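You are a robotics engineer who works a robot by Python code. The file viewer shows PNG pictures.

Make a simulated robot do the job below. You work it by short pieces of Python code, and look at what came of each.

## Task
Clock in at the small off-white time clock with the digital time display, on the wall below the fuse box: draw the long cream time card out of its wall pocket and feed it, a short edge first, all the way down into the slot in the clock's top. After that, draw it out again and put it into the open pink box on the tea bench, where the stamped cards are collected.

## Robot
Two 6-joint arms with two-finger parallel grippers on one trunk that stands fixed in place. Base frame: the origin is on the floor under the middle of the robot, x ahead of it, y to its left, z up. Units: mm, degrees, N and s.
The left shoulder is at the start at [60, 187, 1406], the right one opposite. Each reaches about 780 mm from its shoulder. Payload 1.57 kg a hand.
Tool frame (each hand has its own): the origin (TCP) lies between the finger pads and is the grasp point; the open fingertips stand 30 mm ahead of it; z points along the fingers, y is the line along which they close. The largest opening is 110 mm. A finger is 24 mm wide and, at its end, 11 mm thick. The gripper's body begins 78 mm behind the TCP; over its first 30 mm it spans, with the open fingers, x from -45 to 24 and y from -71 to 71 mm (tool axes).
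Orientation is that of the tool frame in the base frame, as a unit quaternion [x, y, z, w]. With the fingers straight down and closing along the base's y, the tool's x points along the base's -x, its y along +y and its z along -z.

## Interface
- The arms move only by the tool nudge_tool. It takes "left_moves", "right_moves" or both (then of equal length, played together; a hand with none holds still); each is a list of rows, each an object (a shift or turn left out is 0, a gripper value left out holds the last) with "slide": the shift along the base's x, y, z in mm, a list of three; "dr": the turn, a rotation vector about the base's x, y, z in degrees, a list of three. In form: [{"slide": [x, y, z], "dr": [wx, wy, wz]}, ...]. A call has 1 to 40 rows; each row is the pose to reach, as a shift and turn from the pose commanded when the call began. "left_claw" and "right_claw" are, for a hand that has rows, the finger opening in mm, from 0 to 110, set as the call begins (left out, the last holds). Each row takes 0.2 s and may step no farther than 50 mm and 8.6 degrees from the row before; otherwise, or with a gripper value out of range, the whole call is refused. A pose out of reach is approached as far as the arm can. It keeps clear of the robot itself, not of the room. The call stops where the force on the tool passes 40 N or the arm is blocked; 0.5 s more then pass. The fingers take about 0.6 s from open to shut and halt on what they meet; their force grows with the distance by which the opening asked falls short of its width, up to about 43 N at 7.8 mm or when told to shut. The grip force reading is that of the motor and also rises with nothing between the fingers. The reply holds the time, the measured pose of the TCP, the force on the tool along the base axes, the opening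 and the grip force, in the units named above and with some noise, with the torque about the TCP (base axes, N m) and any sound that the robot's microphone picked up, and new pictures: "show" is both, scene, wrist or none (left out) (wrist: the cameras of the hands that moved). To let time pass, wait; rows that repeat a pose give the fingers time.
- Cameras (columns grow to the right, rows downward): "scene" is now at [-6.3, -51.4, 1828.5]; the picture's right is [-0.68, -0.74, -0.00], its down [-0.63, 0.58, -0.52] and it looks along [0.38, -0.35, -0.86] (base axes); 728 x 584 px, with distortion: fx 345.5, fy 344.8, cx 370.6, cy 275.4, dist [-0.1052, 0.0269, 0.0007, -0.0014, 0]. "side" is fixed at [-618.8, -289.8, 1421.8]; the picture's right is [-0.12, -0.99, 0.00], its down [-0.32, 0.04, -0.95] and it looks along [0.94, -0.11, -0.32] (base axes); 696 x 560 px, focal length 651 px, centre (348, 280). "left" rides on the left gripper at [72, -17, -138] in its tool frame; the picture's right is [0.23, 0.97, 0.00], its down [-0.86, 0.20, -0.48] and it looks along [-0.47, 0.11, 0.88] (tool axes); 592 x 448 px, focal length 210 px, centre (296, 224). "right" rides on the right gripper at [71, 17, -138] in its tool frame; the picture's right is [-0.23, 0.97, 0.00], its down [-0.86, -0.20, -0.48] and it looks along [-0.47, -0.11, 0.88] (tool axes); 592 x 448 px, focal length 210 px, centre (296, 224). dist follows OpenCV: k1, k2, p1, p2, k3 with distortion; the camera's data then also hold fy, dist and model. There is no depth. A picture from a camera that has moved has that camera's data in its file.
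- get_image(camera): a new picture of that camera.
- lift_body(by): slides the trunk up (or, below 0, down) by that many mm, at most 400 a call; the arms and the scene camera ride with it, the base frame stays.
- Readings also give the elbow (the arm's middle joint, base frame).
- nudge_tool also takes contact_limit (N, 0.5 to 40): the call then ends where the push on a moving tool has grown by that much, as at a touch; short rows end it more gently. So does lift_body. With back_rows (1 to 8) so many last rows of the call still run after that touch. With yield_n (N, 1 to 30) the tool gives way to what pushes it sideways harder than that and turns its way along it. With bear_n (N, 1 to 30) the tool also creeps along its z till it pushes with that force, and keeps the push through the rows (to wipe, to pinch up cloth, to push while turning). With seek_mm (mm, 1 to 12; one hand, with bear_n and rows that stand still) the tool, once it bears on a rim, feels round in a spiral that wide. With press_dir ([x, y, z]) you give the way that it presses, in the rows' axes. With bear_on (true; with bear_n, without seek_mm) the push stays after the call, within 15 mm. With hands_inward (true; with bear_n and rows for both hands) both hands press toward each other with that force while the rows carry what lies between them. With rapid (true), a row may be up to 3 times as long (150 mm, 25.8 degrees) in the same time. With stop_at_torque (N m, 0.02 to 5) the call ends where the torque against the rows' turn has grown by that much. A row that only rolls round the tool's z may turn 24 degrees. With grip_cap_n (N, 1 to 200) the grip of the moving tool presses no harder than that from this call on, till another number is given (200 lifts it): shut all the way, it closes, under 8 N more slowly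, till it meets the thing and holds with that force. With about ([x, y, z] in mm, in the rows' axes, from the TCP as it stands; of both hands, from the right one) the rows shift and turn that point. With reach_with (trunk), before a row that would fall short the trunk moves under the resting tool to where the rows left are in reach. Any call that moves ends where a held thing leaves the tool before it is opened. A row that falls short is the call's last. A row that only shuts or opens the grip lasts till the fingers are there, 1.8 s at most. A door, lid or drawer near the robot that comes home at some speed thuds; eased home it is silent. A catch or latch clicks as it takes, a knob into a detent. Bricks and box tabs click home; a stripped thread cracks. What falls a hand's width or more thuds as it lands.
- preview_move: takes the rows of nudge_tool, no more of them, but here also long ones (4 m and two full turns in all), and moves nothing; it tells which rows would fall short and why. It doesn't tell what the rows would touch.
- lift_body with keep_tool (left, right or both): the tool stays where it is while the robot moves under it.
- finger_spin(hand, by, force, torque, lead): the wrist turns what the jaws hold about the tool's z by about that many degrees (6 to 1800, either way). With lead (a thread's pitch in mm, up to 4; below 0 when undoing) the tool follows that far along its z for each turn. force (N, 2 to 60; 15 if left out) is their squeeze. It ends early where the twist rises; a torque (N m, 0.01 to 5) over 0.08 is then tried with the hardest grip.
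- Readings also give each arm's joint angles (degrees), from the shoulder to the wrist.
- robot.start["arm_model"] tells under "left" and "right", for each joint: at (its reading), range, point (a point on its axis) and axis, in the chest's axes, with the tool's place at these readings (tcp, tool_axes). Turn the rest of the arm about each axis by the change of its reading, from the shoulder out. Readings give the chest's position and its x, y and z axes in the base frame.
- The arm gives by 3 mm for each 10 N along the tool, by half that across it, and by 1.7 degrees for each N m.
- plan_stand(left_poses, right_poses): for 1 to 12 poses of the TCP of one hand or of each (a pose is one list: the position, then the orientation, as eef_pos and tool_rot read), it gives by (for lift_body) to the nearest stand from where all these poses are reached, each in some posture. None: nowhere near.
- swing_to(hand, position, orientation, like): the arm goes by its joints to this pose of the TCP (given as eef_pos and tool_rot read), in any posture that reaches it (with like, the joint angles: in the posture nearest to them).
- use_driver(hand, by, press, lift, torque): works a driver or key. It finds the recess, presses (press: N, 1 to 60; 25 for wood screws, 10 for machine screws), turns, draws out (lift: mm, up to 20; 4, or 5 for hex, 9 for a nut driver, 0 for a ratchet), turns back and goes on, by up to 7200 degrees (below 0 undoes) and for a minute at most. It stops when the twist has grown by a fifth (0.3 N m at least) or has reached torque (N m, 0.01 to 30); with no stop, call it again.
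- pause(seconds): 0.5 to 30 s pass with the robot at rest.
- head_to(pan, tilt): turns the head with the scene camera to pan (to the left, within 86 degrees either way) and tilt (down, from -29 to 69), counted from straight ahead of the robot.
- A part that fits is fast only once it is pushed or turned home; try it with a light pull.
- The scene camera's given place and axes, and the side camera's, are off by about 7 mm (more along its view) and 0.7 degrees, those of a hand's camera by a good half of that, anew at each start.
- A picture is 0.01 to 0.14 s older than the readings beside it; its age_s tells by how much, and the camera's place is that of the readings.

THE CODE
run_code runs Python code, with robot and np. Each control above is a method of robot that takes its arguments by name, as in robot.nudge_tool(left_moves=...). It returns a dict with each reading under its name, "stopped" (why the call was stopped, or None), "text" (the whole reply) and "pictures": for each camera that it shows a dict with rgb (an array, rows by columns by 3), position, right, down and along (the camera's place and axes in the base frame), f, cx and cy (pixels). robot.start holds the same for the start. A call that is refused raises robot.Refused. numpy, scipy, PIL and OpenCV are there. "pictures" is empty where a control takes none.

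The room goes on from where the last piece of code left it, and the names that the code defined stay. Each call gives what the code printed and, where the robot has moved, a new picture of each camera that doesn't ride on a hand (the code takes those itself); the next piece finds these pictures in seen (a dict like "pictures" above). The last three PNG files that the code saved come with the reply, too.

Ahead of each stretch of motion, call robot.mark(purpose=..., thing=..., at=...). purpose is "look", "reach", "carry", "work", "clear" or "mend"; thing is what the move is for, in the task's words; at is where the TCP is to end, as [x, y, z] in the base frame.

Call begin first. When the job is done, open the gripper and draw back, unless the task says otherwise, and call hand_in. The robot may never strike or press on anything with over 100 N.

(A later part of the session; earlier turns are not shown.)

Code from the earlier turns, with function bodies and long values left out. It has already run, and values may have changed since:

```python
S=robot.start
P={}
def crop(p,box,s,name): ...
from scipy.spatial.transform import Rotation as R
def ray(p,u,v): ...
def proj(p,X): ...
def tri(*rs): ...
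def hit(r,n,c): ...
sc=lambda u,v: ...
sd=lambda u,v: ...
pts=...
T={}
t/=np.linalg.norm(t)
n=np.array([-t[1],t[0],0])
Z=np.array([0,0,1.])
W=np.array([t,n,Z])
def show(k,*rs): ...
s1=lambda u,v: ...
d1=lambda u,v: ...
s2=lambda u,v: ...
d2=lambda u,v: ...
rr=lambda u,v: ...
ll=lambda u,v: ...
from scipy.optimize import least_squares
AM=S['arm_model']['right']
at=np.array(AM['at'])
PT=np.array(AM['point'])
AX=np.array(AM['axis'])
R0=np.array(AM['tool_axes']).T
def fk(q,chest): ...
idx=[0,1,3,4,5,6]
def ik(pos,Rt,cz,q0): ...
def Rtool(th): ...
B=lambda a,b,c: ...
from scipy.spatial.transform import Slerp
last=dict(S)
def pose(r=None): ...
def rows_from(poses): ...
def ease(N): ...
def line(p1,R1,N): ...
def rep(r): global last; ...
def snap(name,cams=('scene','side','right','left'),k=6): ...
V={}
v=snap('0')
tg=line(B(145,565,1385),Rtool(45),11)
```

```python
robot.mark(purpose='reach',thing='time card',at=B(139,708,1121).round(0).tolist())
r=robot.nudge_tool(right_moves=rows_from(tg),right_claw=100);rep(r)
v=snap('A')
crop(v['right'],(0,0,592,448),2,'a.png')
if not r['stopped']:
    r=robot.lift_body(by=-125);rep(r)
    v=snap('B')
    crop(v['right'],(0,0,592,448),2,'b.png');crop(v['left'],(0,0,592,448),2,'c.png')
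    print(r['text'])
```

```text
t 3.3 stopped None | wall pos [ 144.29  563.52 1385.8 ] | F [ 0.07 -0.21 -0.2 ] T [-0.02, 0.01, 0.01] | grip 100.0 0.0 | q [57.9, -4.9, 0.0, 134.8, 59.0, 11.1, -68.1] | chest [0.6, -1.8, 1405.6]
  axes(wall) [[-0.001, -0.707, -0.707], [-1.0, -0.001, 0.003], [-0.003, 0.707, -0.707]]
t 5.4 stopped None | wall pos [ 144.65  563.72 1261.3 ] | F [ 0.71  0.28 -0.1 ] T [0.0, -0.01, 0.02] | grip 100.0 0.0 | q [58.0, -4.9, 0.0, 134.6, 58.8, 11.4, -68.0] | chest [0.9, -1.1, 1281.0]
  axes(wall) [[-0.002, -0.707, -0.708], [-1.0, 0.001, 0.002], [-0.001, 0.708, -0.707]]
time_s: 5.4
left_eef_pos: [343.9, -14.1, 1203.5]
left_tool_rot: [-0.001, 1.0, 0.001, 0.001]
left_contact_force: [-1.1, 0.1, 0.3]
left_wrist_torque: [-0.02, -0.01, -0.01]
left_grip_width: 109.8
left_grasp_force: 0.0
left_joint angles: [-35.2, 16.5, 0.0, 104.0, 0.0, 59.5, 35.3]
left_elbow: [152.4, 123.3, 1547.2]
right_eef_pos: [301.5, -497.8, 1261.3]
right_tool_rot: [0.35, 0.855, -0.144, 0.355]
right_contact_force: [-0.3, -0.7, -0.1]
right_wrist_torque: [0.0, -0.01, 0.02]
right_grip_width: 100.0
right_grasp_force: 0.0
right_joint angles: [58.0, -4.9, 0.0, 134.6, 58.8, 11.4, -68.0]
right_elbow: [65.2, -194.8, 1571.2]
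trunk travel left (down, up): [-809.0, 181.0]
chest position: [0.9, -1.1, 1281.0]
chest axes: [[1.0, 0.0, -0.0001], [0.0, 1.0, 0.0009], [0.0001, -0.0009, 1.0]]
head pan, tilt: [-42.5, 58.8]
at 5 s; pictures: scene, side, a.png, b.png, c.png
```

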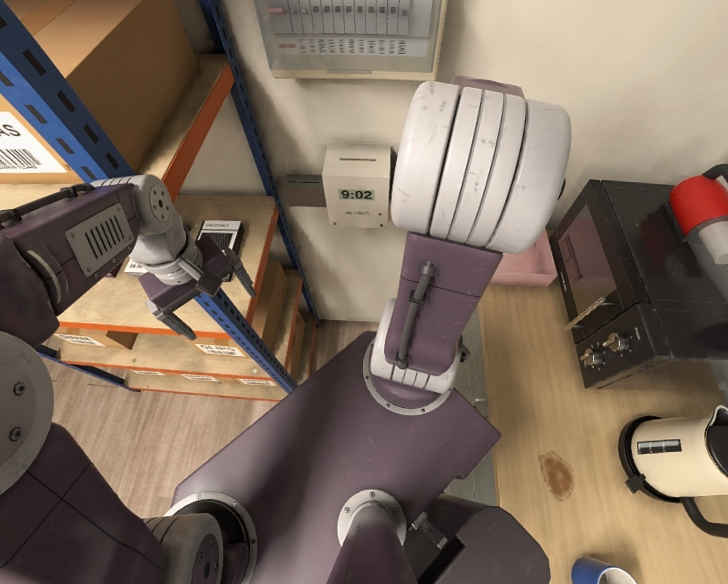

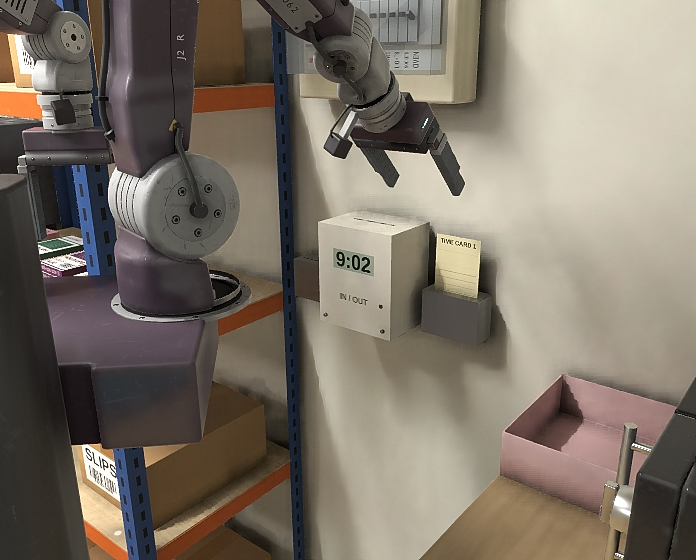

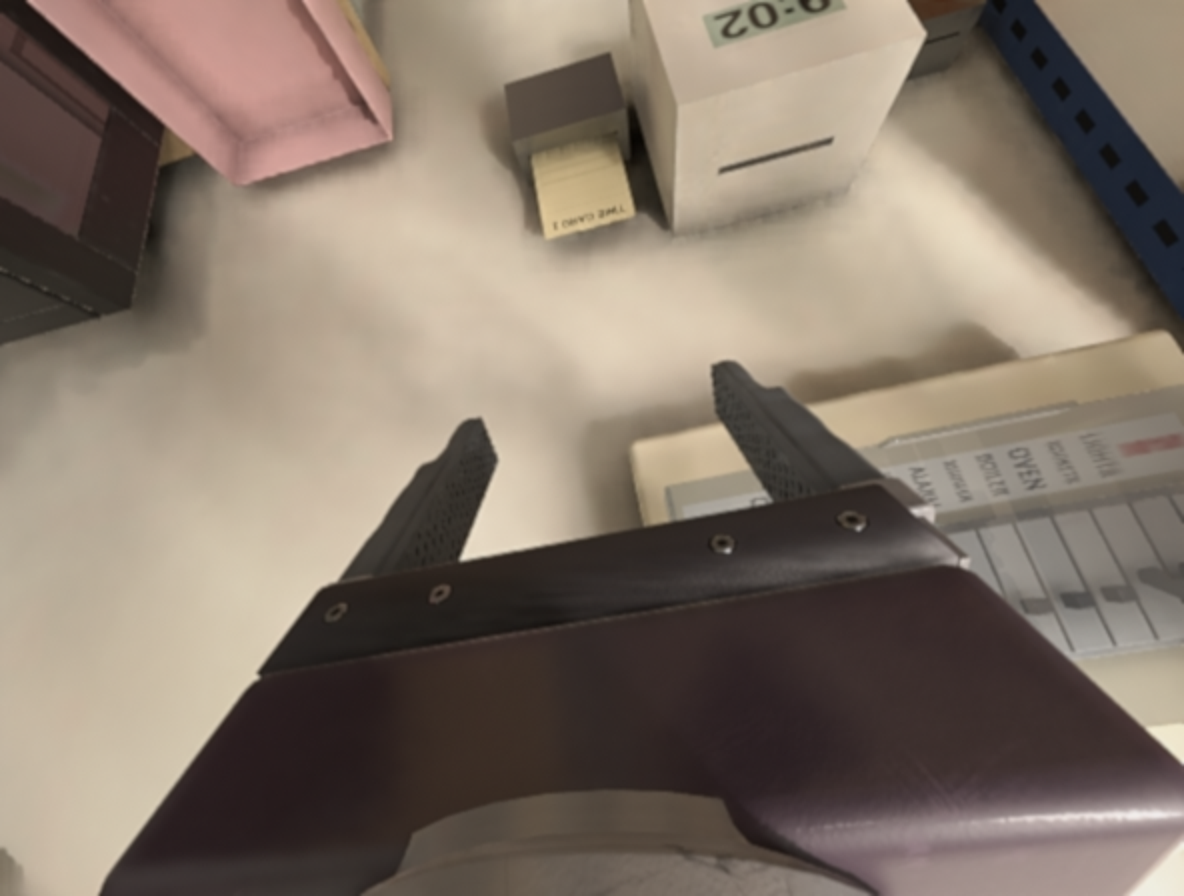

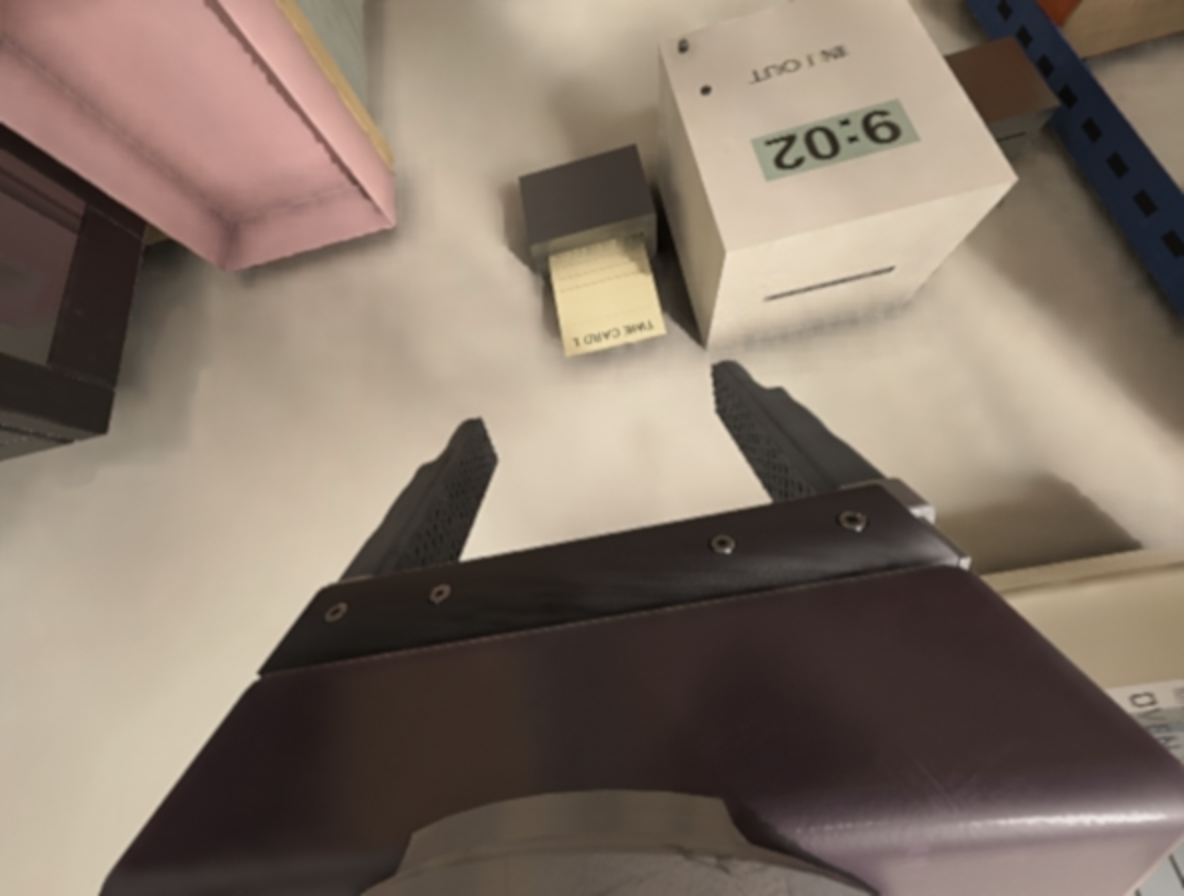

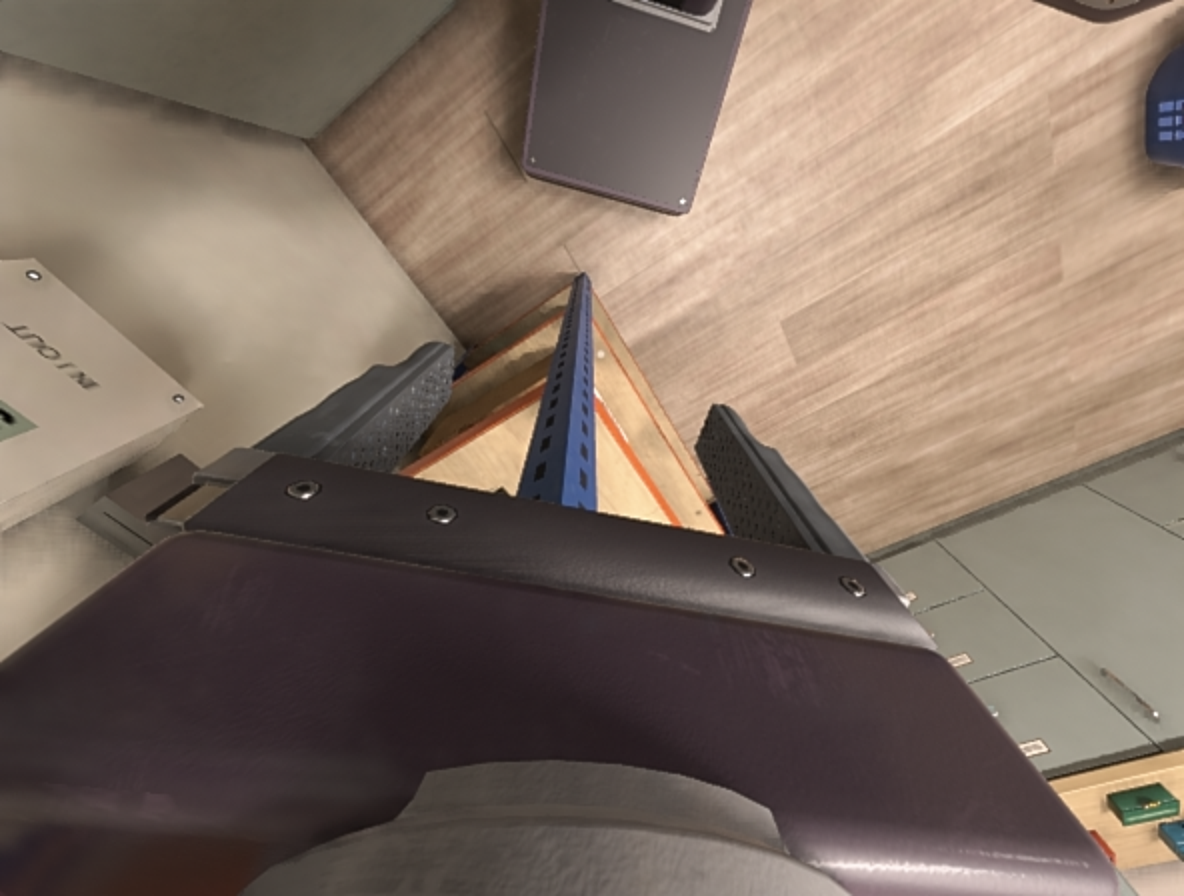

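```python
r=robot.lift_body(by=-135);rep(r)
v=snap('C')
crop(v['right'],(0,0,592,448),2,'a.png')
crop(V['A']['right'],(240,0,480,130),5,'b.png')
crop(V['B']['right'],(250,0,520,190),5,'c.png')
print(r['left_contact_force'])
```

```text
t 7.6 stopped None | wall pos [ 145.43  564.21 1125.1 ] | F [0.79 0.77 0.5 ] T [-0.01, 0.01, 0.02] | grip 100.0 0.0 | q [58.0, -4.9, 0.0, 134.8, 59.0, 11.3, -68.1] | chest [-0.5, -1.1, 1147.2]
  axes(wall) [[-0.002, -0.707, -0.708], [-1.0, 0.001, 0.002], [-0.001, 0.708, -0.707]]
[-0.8, -0.8, 0.8]
at 8 s; pictures: scene, side, a.png, b.png, c.png
```

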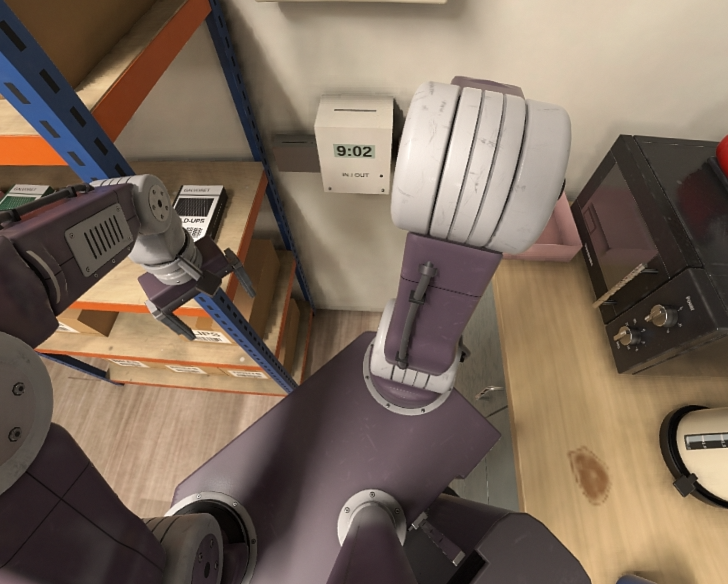

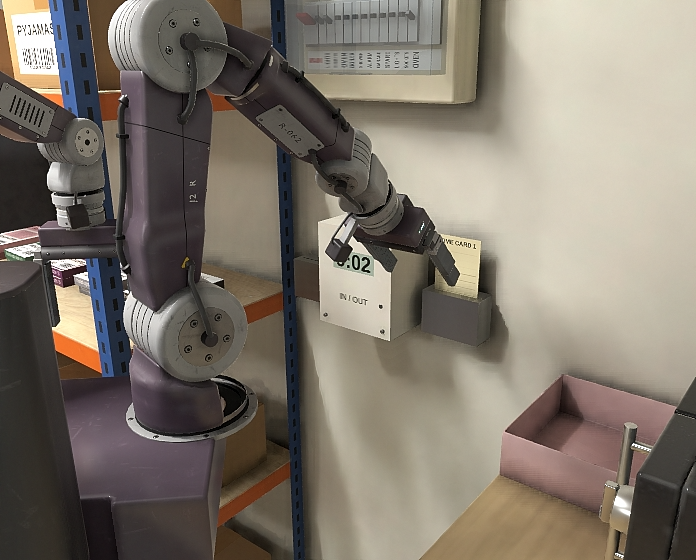

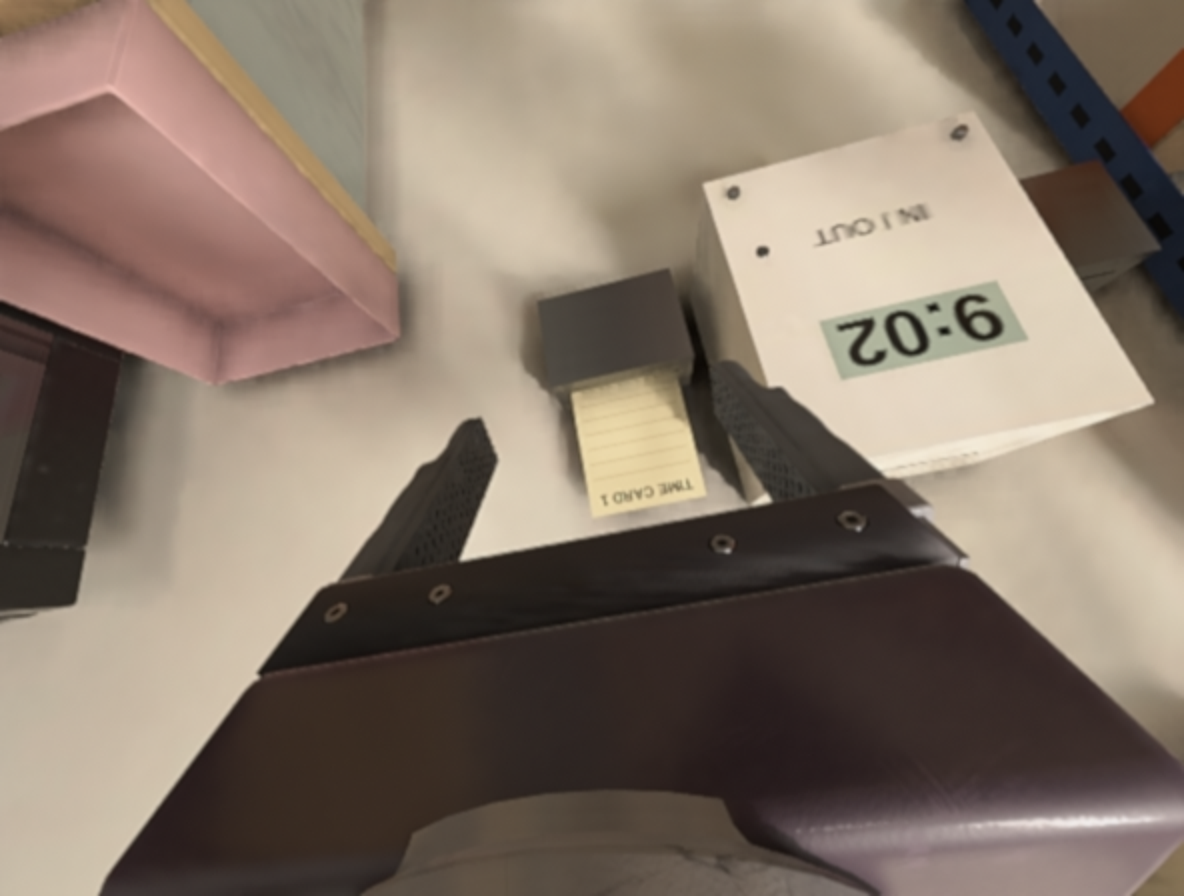

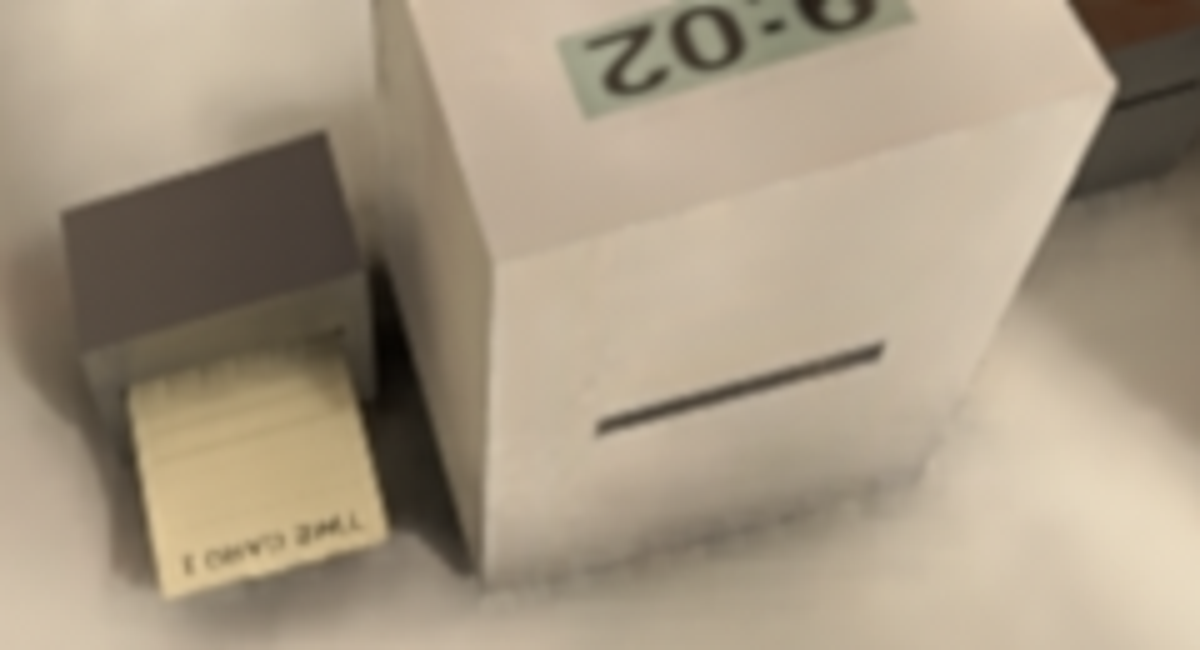

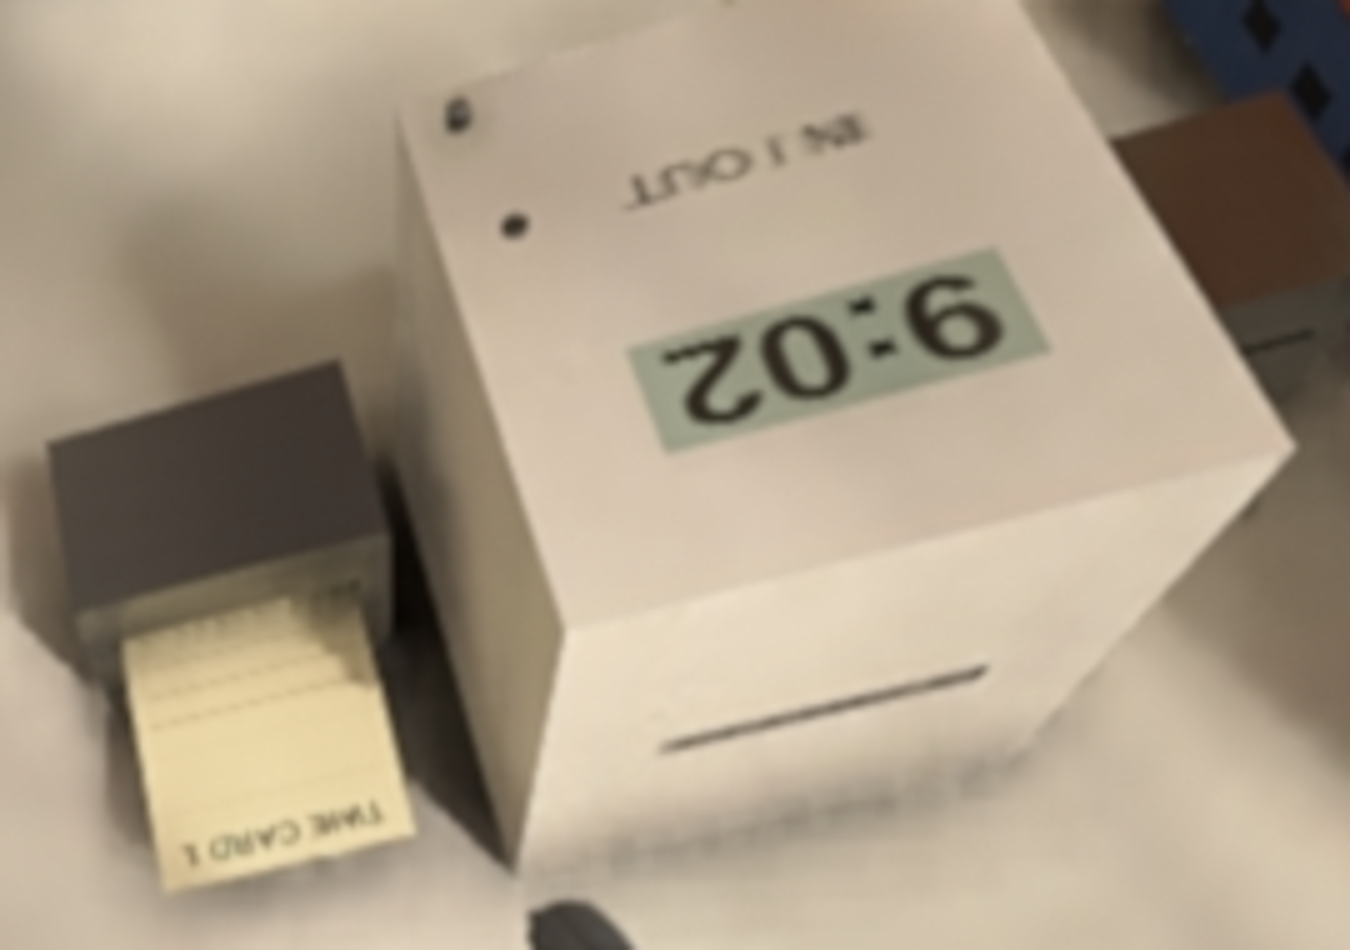

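```python
crop(V['C']['right'],(260,40,592,270),4,'a.png')
crop(V['C']['scene'],(295,85,415,205),8,'b.png')
crop(V['B']['scene'],(300,130,410,240),8,'c.png')
```

```text
at 8 s; pictures: a.png, b.png, c.png
```

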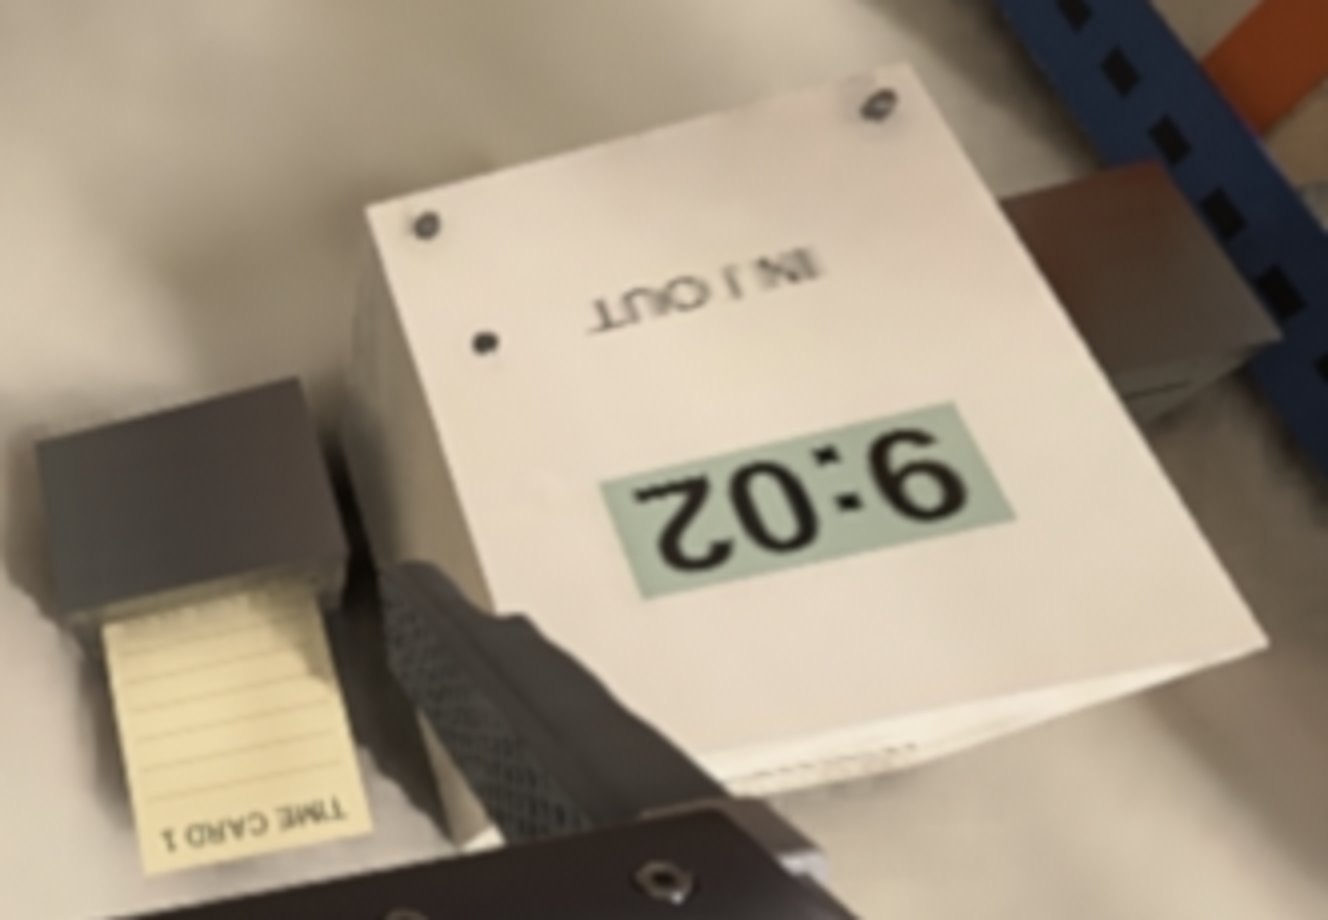

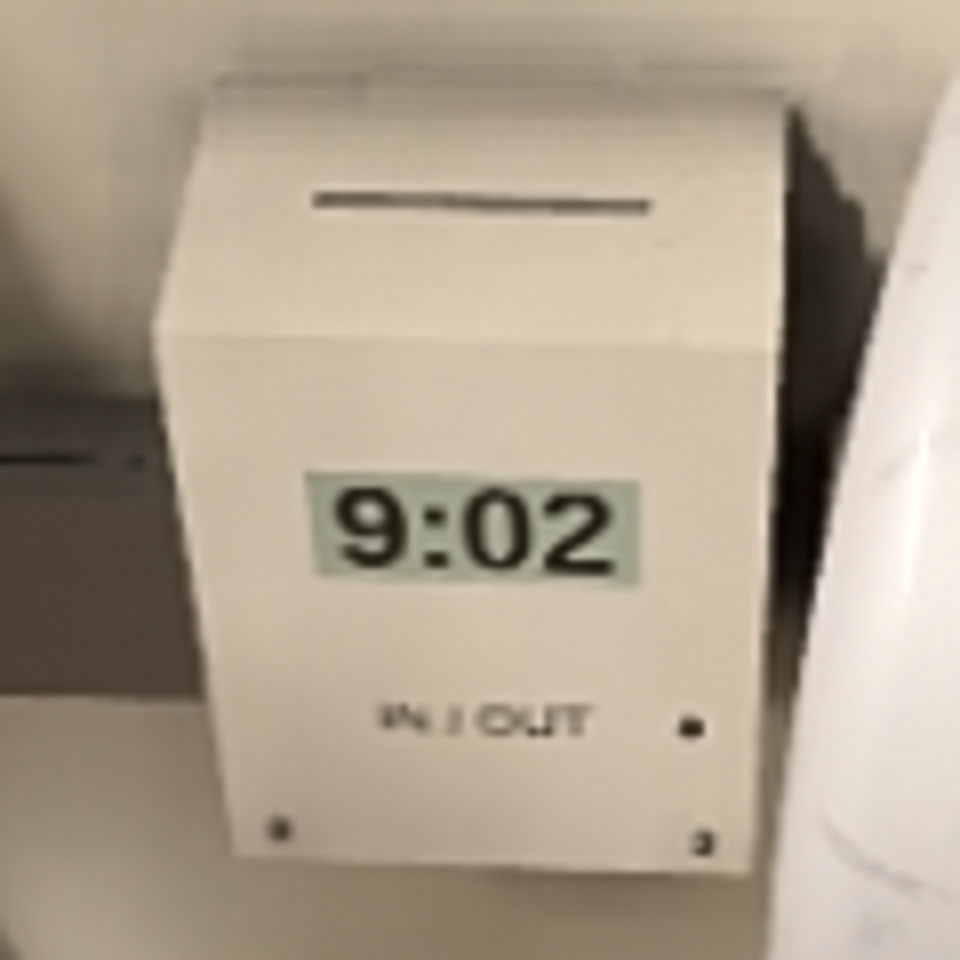

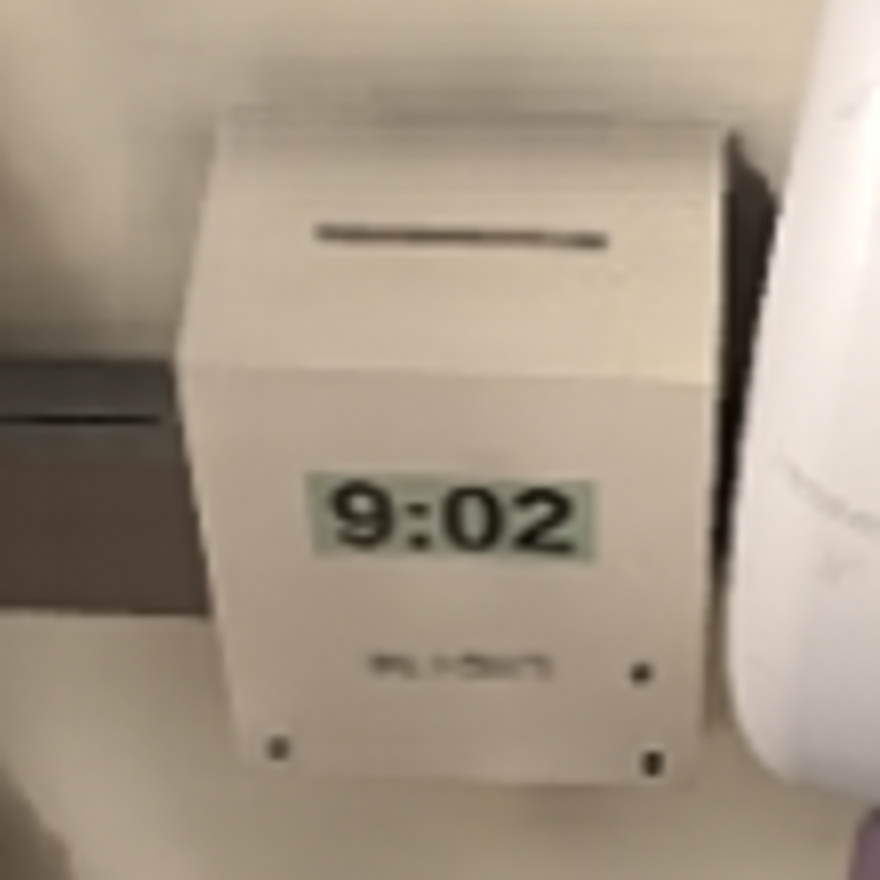

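```python
OBS=[]
def add(view,cam,org,s,d,sig=0.4):
    for k,(u,v_) in d.items(): OBS.append((view,cam,k,np.array([org[0]+u/s,org[1]+v_/s]),sig))
add('0','scene',(280,150),6,{k:a for k,(a,b) in pts.items()})
add('0','side',(290,190),5,{k:b for k,(a,b) in pts.items()})
add('0','side',(290,190),5,{'pocFBR':(933,778),'pocFTR':(946,566),'dispTR':(420,331),'dispBL':(217,385)})
add('0','side',(260,0),2,{'boxNL':(488,863),'boxFL':(607,749),'boxNLb':(480,948)},0.7)
add('0','right',(0,0),2,{'boxNL':(538,270),'boxFL':(461,419),'boxNR':(367,173),'boxFR':(316,345),'scrR':(674,471),'led':(682,491),'pocFBL':(623,491),'pocFBR':(559,459),'mwTF':(145,331)},0.7)
add('0','scene',(450,190),6,{'boxNR':(531,637),'boxFR':(456,291),'mwTF':(703,133),'boxNRb':(487,695)},0.5)
add('0','left',(0,0),2,{'scrL':(267,360),'scrR':(167,261),'led':(131,271),'slotL':(65,435)},0.7)
add('B','left',(0,0),2,{'scrL':(179,399),'scrR':(34,275),'clkFBL':(203,405)},0.7)
add('A','right',(240,0),5,{'cardTL':(388,540),'cardTR':(164,601),'cardBR':(130,388),'slotL':(884,351),'slotR':(596,430),'clkFTL':(1118,85),'clkFTR':(496,264),'pocFBL':(326,130),'pocFBR':(61,214),'pocFTL':(364,269),'pocFTR':(82,353),'dispTR':(588,120),'dispBR':(556,40),'dispTL':(917,20)})
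add('A','right',(0,0),2,{'boxFL':(392,139),'boxFR':(238,185),'mwTF':(131,307)},0.7)
add('B','right',(250,0),5,{'cardTL':(416,834),'cardTR':(164,892),'cardBR':(124,640),'slotL':(988,670),'slotR':(661,749),'clkFTL':(1297,446),'clkFTR':(566,628),'pocFBL':(339,359),'pocFBR':(47,444),'pocFTL':(389,530),'pocFTR':(76,613),'dispTR':(669,455),'dispBR':(626,349),'dispTL':(1051,352),'dispBL':(997,247),'led':(514,225),'scrR':(458,115)})
add('B','right',(0,0),2,{'boxFL':(396,226),'boxFR':(226,271),'mwTF':(107,433)},0.7)
add('C','right',(260,40),4,{'cardTL':(373,832),'cardTR':(146,876),'cardBR':(103,625),'clkFTL':(1270,645),'clkFBL':(907,62),'clkFBR':(366,208),'pocFBL':(299,378),'pocFBR':(36,444),'dispTR':(644,600),'dispBR':(599,482),'dispTL':(1017,518),'dispBL':(954,401),'led':(485,342),'scrR':(426,225),'scrL':(879,105)})
add('C','right',(0,0),2,{'boxFL':(399,338),'boxFR':(215,385),'boxNL':(111,90),'mwTF':(76,603)},0.7)
add('C','scene',(295,85),8,{'slotL':(313,199),'slotR':(651,208),'clkFTL':(155,332),'clkFTR':(780,352),'clkFBL':(233,855),'clkFBR':(751,874),'dispTL':(305,470),'dispTR':(641,481),'dispBR':(638,586),'dispBL':(317,575),'led':(691,727),'scrL':(279,829),'scrR':(702,843)})
add('B','scene',(300,130),8,{'slotL':(316,232),'slotR':(608,241),'clkFTL':(178,366),'clkFTR':(718,385),'dispTL':(305,471),'dispTR':(597,481),'dispBR':(596,564),'dispBL':(314,555),'led':(641,672),'scrL':(278,748),'scrR':(652,763)})
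add('0','scene',(250,40),5,{'fuseBR':(882,472),'fuseBL':(183,459),'covtabL':(415,460),'covtabR':(611,466)},1)
add('0','side',(270,0),5,{'fuseBR':(915,516),'fuseBL':(152,487),'covtabL':(297,368),'covtabR':(508,370)},1)
# gripper screws (tool frame)
add('0','right',(0,0),2,{'g1':(336,612),'g2':(440,594),'g3':(722,544),'g4':(852,521)},0.6)
add('0','side',(260,0),2,{'g4':(345,134),'g3':(380,134),'g2':(465.5,134),'g1':(500.5,133)},0.6)
CAMS=['scene','side','right','left']
def corr(p,c,e=np.zeros(6)):
    M=np.array([p['right'],p['down'],p['along']]).T
    U,_,Vt=np.linalg.svd(M);M=U@Vt
    M2=M@R.from_rotvec(np.radians(c[3:]+e[3:])).as_matrix()
    q=dict(p);q['position']=p['position']+M@(c[:3]+e[:3]);q['right'],q['down'],q['along']=M2.T;return q
def BA(extra=None):
    global CC,PW,EE
    names=sorted({o[2] for o in OBS});views=sorted({(o[0],o[1]) for o in OBS if o[1]!='side'})
    X0=[]
    for k in names:
        rs=[]
        for o in OBS:
            if o[2]==k:
                a,b=ray(V[o[0]][o[1]],*o[3])
                if k[0]=='g':
                    p,Rm=V[o[0]]['pose'];rs.append((Rm.T@(a-p),Rm.T@b))
                else: rs.append((W@a,W@b))
        X0.append(INIT[k] if k in INIT else tri(*rs)[0])
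    x0=np.r_[np.zeros(24+6*len(views)),np.ravel(X0),0]
    def un(x):
        return dict(zip(CAMS,x[:24].reshape(4,6))),dict(zip(views,x[24:24+6*len(views)].reshape(-1,6))),dict(zip(names,x[24+6*len(views):-1].reshape(-1,3)))
    def f(x,det=False):
        C,E,X=un(x);res=[];cs={}
        for vw,c,k,uv,sg in OBS:
            if (vw,c) not in cs: cs[vw,c]=corr(V[vw][c],C[c],E.get((vw,c),np.zeros(6)))
            Y=V[vw]['pose'][0]+V[vw]['pose'][1]@X[k] if k[0]=='g' else W.T@X[k]
            e=proj(cs[vw,c],Y)-uv;res+=list(e/sg)
            if det and np.abs(e).max()>2.2*sg: print('  big',vw,c,k,e)
        for c in CAMS: res+=list(C[c]/(np.array([5,5,8,.5,.5,.5])*(1 if c in('scene','side') else .6)))
        for e in E.values(): res+=list(e/np.array([.3,.3,.3,.06,.06,.06]))
        Rz=R.from_euler('z',-x[-1],degrees=True).as_matrix();Y={k:Rz@X[k] for k in X}
        def same(ks,i,s=.3,D=Y):
            a=np.array([D[k][i] for k in ks]);res.extend((a-a.mean())/s)
        same(['clkFTL','clkFTR','clkFBL','clkFBR'],1);same(['dispTL','dispTR','dispBL','dispBR'],1);same(['slotL','slotR'],1);same(['pocFTL','pocFTR','pocFBL','pocFBR'],1);same(['scrL','scrR'],1)
        same(['clkFTL','clkFTR','clkBTR','slotL','slotR'],2);same(['clkFBL','clkFBR'],2);same(['scrL','scrR'],2);same(['pocFBL','pocFBR'],2);same(['pocFTL','pocFTR','cardBR'],2)
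        same(['clkFTL','clkFBL'],0);same(['clkFTR','clkFBR','clkBTR'],0);same(['pocFTL','pocFBL'],0);same(['pocFTR','pocFBR'],0)
        same(['boxNL','boxNR','boxFL','boxFR'],2,1)
        for a in 'LR':
            for i in (0,1): same(['boxN'+a,'boxN'+a+'b'],i,2)
        same(['g1','g2','g3','g4'],0,.1,X);same(['g1','g2','g3','g4'],2,.1,X)
        res+=[(X['g1'][1]+X['g4'][1])/.2,(X['g2'][1]+X['g3'][1])/.2,(X['g1'][0]-24)/2]
        if extra: res+=list(extra(X))
        return np.array(res)
    s=least_squares(f,x0,loss='soft_l1',f_scale=2,x_scale='jac');f(s.x,True)
    CC,EE,PW=un(s.x);print('cost',s.cost,len(s.fun)-len(s.x),'yaw',s.x[-1])
    sd_=np.sqrt(np.diag(np.linalg.pinv(s.jac.T@s.jac)));_,_,SD=un(sd_);print('yaw sd',sd_[-1])
    for c in CC:print(c,CC[c])
    for k in PW:print(k,PW[k],SD[k].round(1))
INIT={'boxNLb':np.array([326,505,860.]),'boxNRb':np.array([520,505,860.])}
BA()
```

```text
big 0 right boxNL [-2.76  3.02]
cost 60.98456670394435 267 yaw -0.6623279478674263
yaw sd 0.2007363441194571
scene [ -4.12   3.98 -13.51  -0.4   -0.27  -0.27]
side [-2.45  1.56  3.2  -0.07 -0.15  0.38]
right [-1.04 -0.84 -4.38  0.22 -0.47  0.3 ]
left [ 3.42  2.97 -0.05 -0.04  0.26 -0.12]
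boxFL [330.05 727.96 927.65] [1.2 1.5 2. ]
boxFR [527.32 724.72 927.95] [1.9 1.5 2.1]
boxNL [327.22 509.59 928.6 ] [1.1 1.1 1.9]
boxNLb [326.76 509.4  859.49] [1.7 2.8 3. ]
boxNR [525.48 508.06 927.92] [1.8 1.5 2.2]
boxNRb [526.86 506.67 863.51] [2.8 2.7 5.8]
cardBR [ 174.45  716.58 1028.02] [0.9 1.3 1.7]
cardTL [  90.31  721.55 1129.12] [0.8 1.5 1.6]
cardTR [ 174.71  720.27 1129.39] [0.8 1.4 1.6]
clkBTR [  57.83  748.53 1138.71] [0.9 1.8 1.6]
clkFBL [-104.06  631.28  948.75] [1.  1.6 1.9]
clkFBR [ 56.34 629.41 948.77] [0.7 1.3 1.9]
clkFTL [-104.02  631.24 1138.91] [0.9 1.6 1.6]
clkFTR [  56.21  629.34 1138.64] [0.7 1.3 1.6]
covtabL [ -65.    622.15 1393.81] [2.2 3.4 2.2]
covtabR [  16.43  624.52 1393.12] [2.1 3.5 2.1]
dispBL [ -69.22  630.5  1060.91] [0.9 1.5 1.7]
dispBR [  20.69  629.49 1060.72] [0.7 1.4 1.7]
dispTL [ -68.79  630.53 1096.38] [0.9 1.5 1.6]
dispTR [  20.6   629.42 1096.85] [0.7 1.4 1.6]
fuseBL [-180.39  679.61 1350.41] [2.8 4.  2.5]
fuseBR [ 132.99  679.29 1351.02] [1.9 3.4 2.1]
g1 [ 22.91 -45.86 -87.41] [1.  0.5 1.4]
g2 [ 22.89 -25.16 -87.42] [1.  0.3 1.4]
g3 [ 22.88  25.16 -87.44] [1.  0.3 1.4]
g4 [ 22.87  45.84 -87.45] [1.  0.5 1.4]
led [  36.2   629.48 1008.43] [0.8 1.5 1.8]
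mwTF [ 561.34  672.06 1125.12] [1.8 1.2 1.9]
pocFBL [ 77.74 699.66 949.77] [0.9 1.3 1.8]
pocFBR [187.22 698.58 949.91] [0.9 1.2 1.8]
pocFTL [  77.41  699.68 1028.05] [0.9 1.3 1.7]
pocFTR [ 187.19  698.5  1028.  ] [0.9 1.2 1.7]
scrL [-89.35 629.53 963.04] [1.  1.7 1.8]
scrR [ 41.17 627.99 963.01] [0.8 1.4 1.8]
slotL [ -68.56  691.52 1138.72] [0.9 1.6 1.6]
slotR [  21.67  690.64 1138.76] [0.8 1.4 1.6]
at 8 s; pictures: none, as the robot has not moved
```

```python
Rz=R.from_euler('z',-0.66,degrees=True).as_matrix()
Wold=W.copy();t=Rz@t;n=Rz@n;W=np.array([t,n,Z])
for k in PW:
    if k[0]!='g': PW[k]=W@Wold.T@PW[k]
OBS=[o for o in OBS if not(o[0]=='0' and o[1]=='right' and o[2]=='boxNL')]
for k in ['cardTL','cardTR','cardBR','slotL','slotR','clkFTR','clkBTR','fuseBR','covtabR']:print(k,PW[k])
TH=16
Rg=Rtool(TH)
top=(PW['cardTL']+PW['cardTR'])/2
pg=B(top[0],top[1]-0.7,top[2]-18)-14*Rg[:,2]
pp=pg-60*Rg[:,2]
print(W@pg,W@pp)
q0=np.array(last['right_joint angles']);cz=last['chest position'][2]
q1,e=ik(pp,Rg,cz,np.array([55,21,0,138,-13,-54,5.]));print(q1,e, ik(pg,Rg,cz,q1))
for s in np.linspace(0,1,9):
    p,Rm,_=fk(q0+(q1-q0)*s,np.array([0,-1.5,cz]))
    print(W@p,'left tip',W@(p+Rm@[0,62,30]),'z',W@Rm[:,2],'y',W@Rm[:,1])
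```

```text
cardTL [  81.99  722.54 1129.12]
cardTR [ 166.41  722.24 1129.39]
cardBR [ 166.18  718.54 1028.02]
slotL [ -76.52  690.69 1138.72]
slotR [  13.71  690.84 1138.76]
clkFTR [  48.96  629.95 1138.64]
clkBTR [  49.2   749.15 1138.71]
fuseBR [ 125.16  680.77 1351.02]
covtabR [   9.23  624.67 1393.12]
[ 124.2   708.23 1115.11] [ 124.2   650.55 1131.65]
[ 53.16  15.94   0.   139.65 -10.21 -49.82   4.41] 3.810548662155134e-06 (array([ 51.62,  26.26,   0.  , 126.24,  -8.68, -46.67,   4.19]), np.float64(5.349801678938237e-06))
[ 137.14  563.72 1128.5 ] left tip [  74.86  584.26 1107.44] z [-0.01  0.71 -0.71] y [-1.   -0.01  0.  ]
[ 163.02  566.19 1114.75] left tip [ 104.41  591.5  1088.92] z [ 0.1   0.7  -0.71] y [-0.99  0.07 -0.07]
[ 183.74  572.71 1108.5 ] left tip [ 128.7   602.21 1079.44] z [ 0.19  0.7  -0.68] y [-0.98  0.14 -0.14]
[ 197.2   583.37 1107.99] left tip [ 144.94  616.42 1077.65] z [ 0.26  0.73 -0.63] y [-0.97  0.18 -0.18]
[ 201.8   597.41 1111.31] left tip [ 150.84  633.12 1081.78] z [ 0.28  0.77 -0.57] y [-0.96  0.2  -0.2 ]
[ 196.58  613.31 1116.62] left tip [ 145.06  650.42 1089.93] z [ 0.27  0.83 -0.49] y [-0.96  0.2  -0.19]
[ 181.34  629.   1122.41] left tip [ 127.41  665.72 1100.34] z [ 0.22  0.88 -0.42] y [-0.97  0.17 -0.15]
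[ 156.69  642.1  1127.59] left tip [  98.97  676.16 1111.73] z [ 0.12  0.93 -0.34] y [-0.99  0.1  -0.09]
[ 124.06  650.27 1131.65] left tip [  62.06  679.11 1123.38] z [ 0.    0.96 -0.28] y [-1.  0.  0.]
at 8 s; pictures: none, as the robot has not moved
```

```python
ch=np.array(last['chest position']);pf0,Rf0,_=fk(q0,ch);p0,R_0=pose()
tg=[];q=q0.copy()
for s in ease(12):
    a=min(1,s/0.55);a=1-(1-a)**1.6
    q[4]=q0[4]+(q1[4]-q0[4])*a;q[5]=q0[5]+(q1[5]-q0[5])*s
    pt=pf0+(pp-pf0)*s
    def f(x):
        qq=q.copy();qq[[0,1,3,6]]=x;p,Rm,_=fk(qq,ch);return np.r_[p-pt,300*Rm[2,1]]
    q[[0,1,3,6]]=least_squares(f,q[[0,1,3,6]]).x
    p,Rm,_=fk(q,ch);tg.append((p0+(pp-p0)*s,Rm))
    print(q.round(0),W@tg[-1][0],W@Rm[:,2],'L',W@(tg[-1][0]+Rm@[0,62,30]))
tg[-1]=(pp,Rg)
print(robot.preview_move(right_moves=rows_from(tg+[(pg,Rg)]))['text'])
```

```text
[ 56.  -4.   0. 134.  49.   8. -55.] [ 138.18  570.1  1125.43] [ 0.02  0.71 -0.71] L [  76.89  593.33 1104.27]
[ 53.  -4.   0. 134.  37.   4. -39.] [ 137.2   575.74 1125.87] [ 0.06  0.72 -0.69] L [  77.15  602.33 1105.1 ]
[ 51.  -3.   0. 135.  24.  -1. -23.] [ 136.    582.64 1126.4 ] [ 0.09  0.74 -0.66] L [  76.98  612.04 1106.5 ]
[ 50.  -2.   0. 136.  10.  -7.  -9.] [ 134.63  590.55 1127.01] [ 0.09  0.78 -0.62] L [  75.88  621.28 1108.35]
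[ 51.   0.   0. 138.  -1. -13.   1.] [ 133.13  599.19 1127.68] [ 0.08  0.81 -0.58] L [  73.81  629.66 1110.42]
[ 52.   2.   0. 139.  -9. -19.   6.] [ 131.56  608.2  1128.37] [ 0.05  0.85 -0.53] L [  71.31  637.6  1112.57]
[ 53.   5.   0. 139. -10. -26.   7.] [ 129.99  617.21 1129.07] [ 0.04  0.88 -0.48] L [  69.21  646.28 1114.76]
[ 53.   7.   0. 140. -10. -32.   6.] [ 128.49  625.85 1129.74] [ 0.03  0.9  -0.43] L [  67.37  654.9  1116.92]
[ 53.  10.   0. 140. -10. -38.   6.] [ 127.12  633.76 1130.35] [ 0.02  0.92 -0.38] L [  65.7   662.77 1118.95]
[ 53.  12.   0. 140. -10. -43.   5.] [ 125.92  640.66 1130.88] [ 0.01  0.94 -0.34] L [  64.25  669.61 1120.75]
[ 53.  14.   0. 140. -10. -47.   5.] [ 124.94  646.3  1131.32] [ 0.    0.95 -0.3 ] L [  63.07  675.2  1122.25]
[ 53.  16.   0. 139. -10. -50.   4.] [ 124.2   650.55 1131.65] [-0.    0.96 -0.27] L [  62.19  679.39 1123.4 ]
every row is in reach
at 8 s; pictures: scene, side
```

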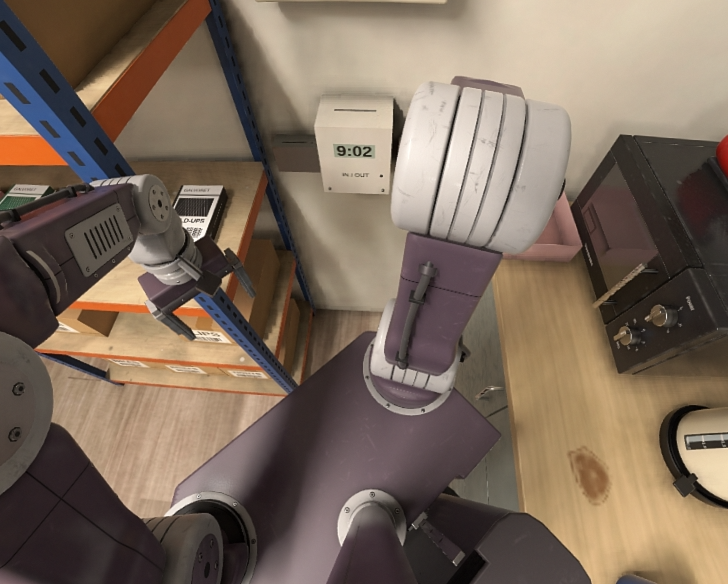

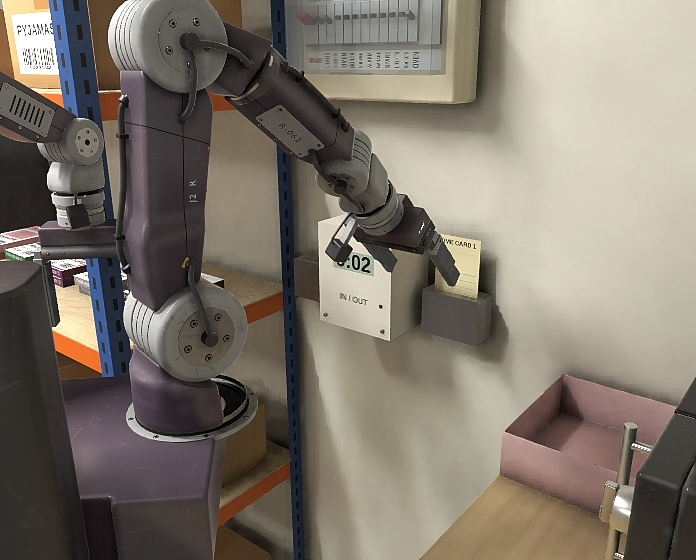

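```python
robot.mark(purpose='reach',thing='time card',at=pg.round(0).tolist())
r=robot.nudge_tool(right_moves=rows_from(tg));rep(r)
v=snap('D')
crop(v['right'],(0,0,592,448),2,'a.png')
crop(v['right'],(210,20,450,290),4,'b.png')
crop(v['side'],(290,170,510,360),5,'c.png')
c=corr(v['right'],CC['right'])
for k in ['cardTL','cardTR','cardBR','pocFBL','pocFBR','pocFTL','pocFTR','led']:print(k,(proj(c,W.T@PW[k])-[210,20])*4)
```

```text
t 10.4 stopped None | wall pos [ 122.06  651.46 1133.2 ] | F [-0.78  1.2   0.7 ] T [0.0, 0.02, 0.03] | grip 100.0 0.0 | q [52.9, 14.9, 0.0, 139.8, -10.3, -49.1, 4.4] | chest [-0.0, -1.6, 1147.2]
  axes(wall) [[0.003, -0.276, -0.961], [-1.0, -0.005, -0.002], [-0.004, 0.961, -0.276]]
cardTL [510.34 712.34]
cardTR [208.81 779.38]
cardBR [102.91 390.91]
pocFBL [ 420.44 -179.75]
pocFBR [-86.87  -5.1 ]
pocFTL [496.03 251.73]
pocFTR [ 23.26 384.08]
led [ 853.77 -259.59]
at 10 s; pictures: scene, side, a.png, b.png, c.png
```

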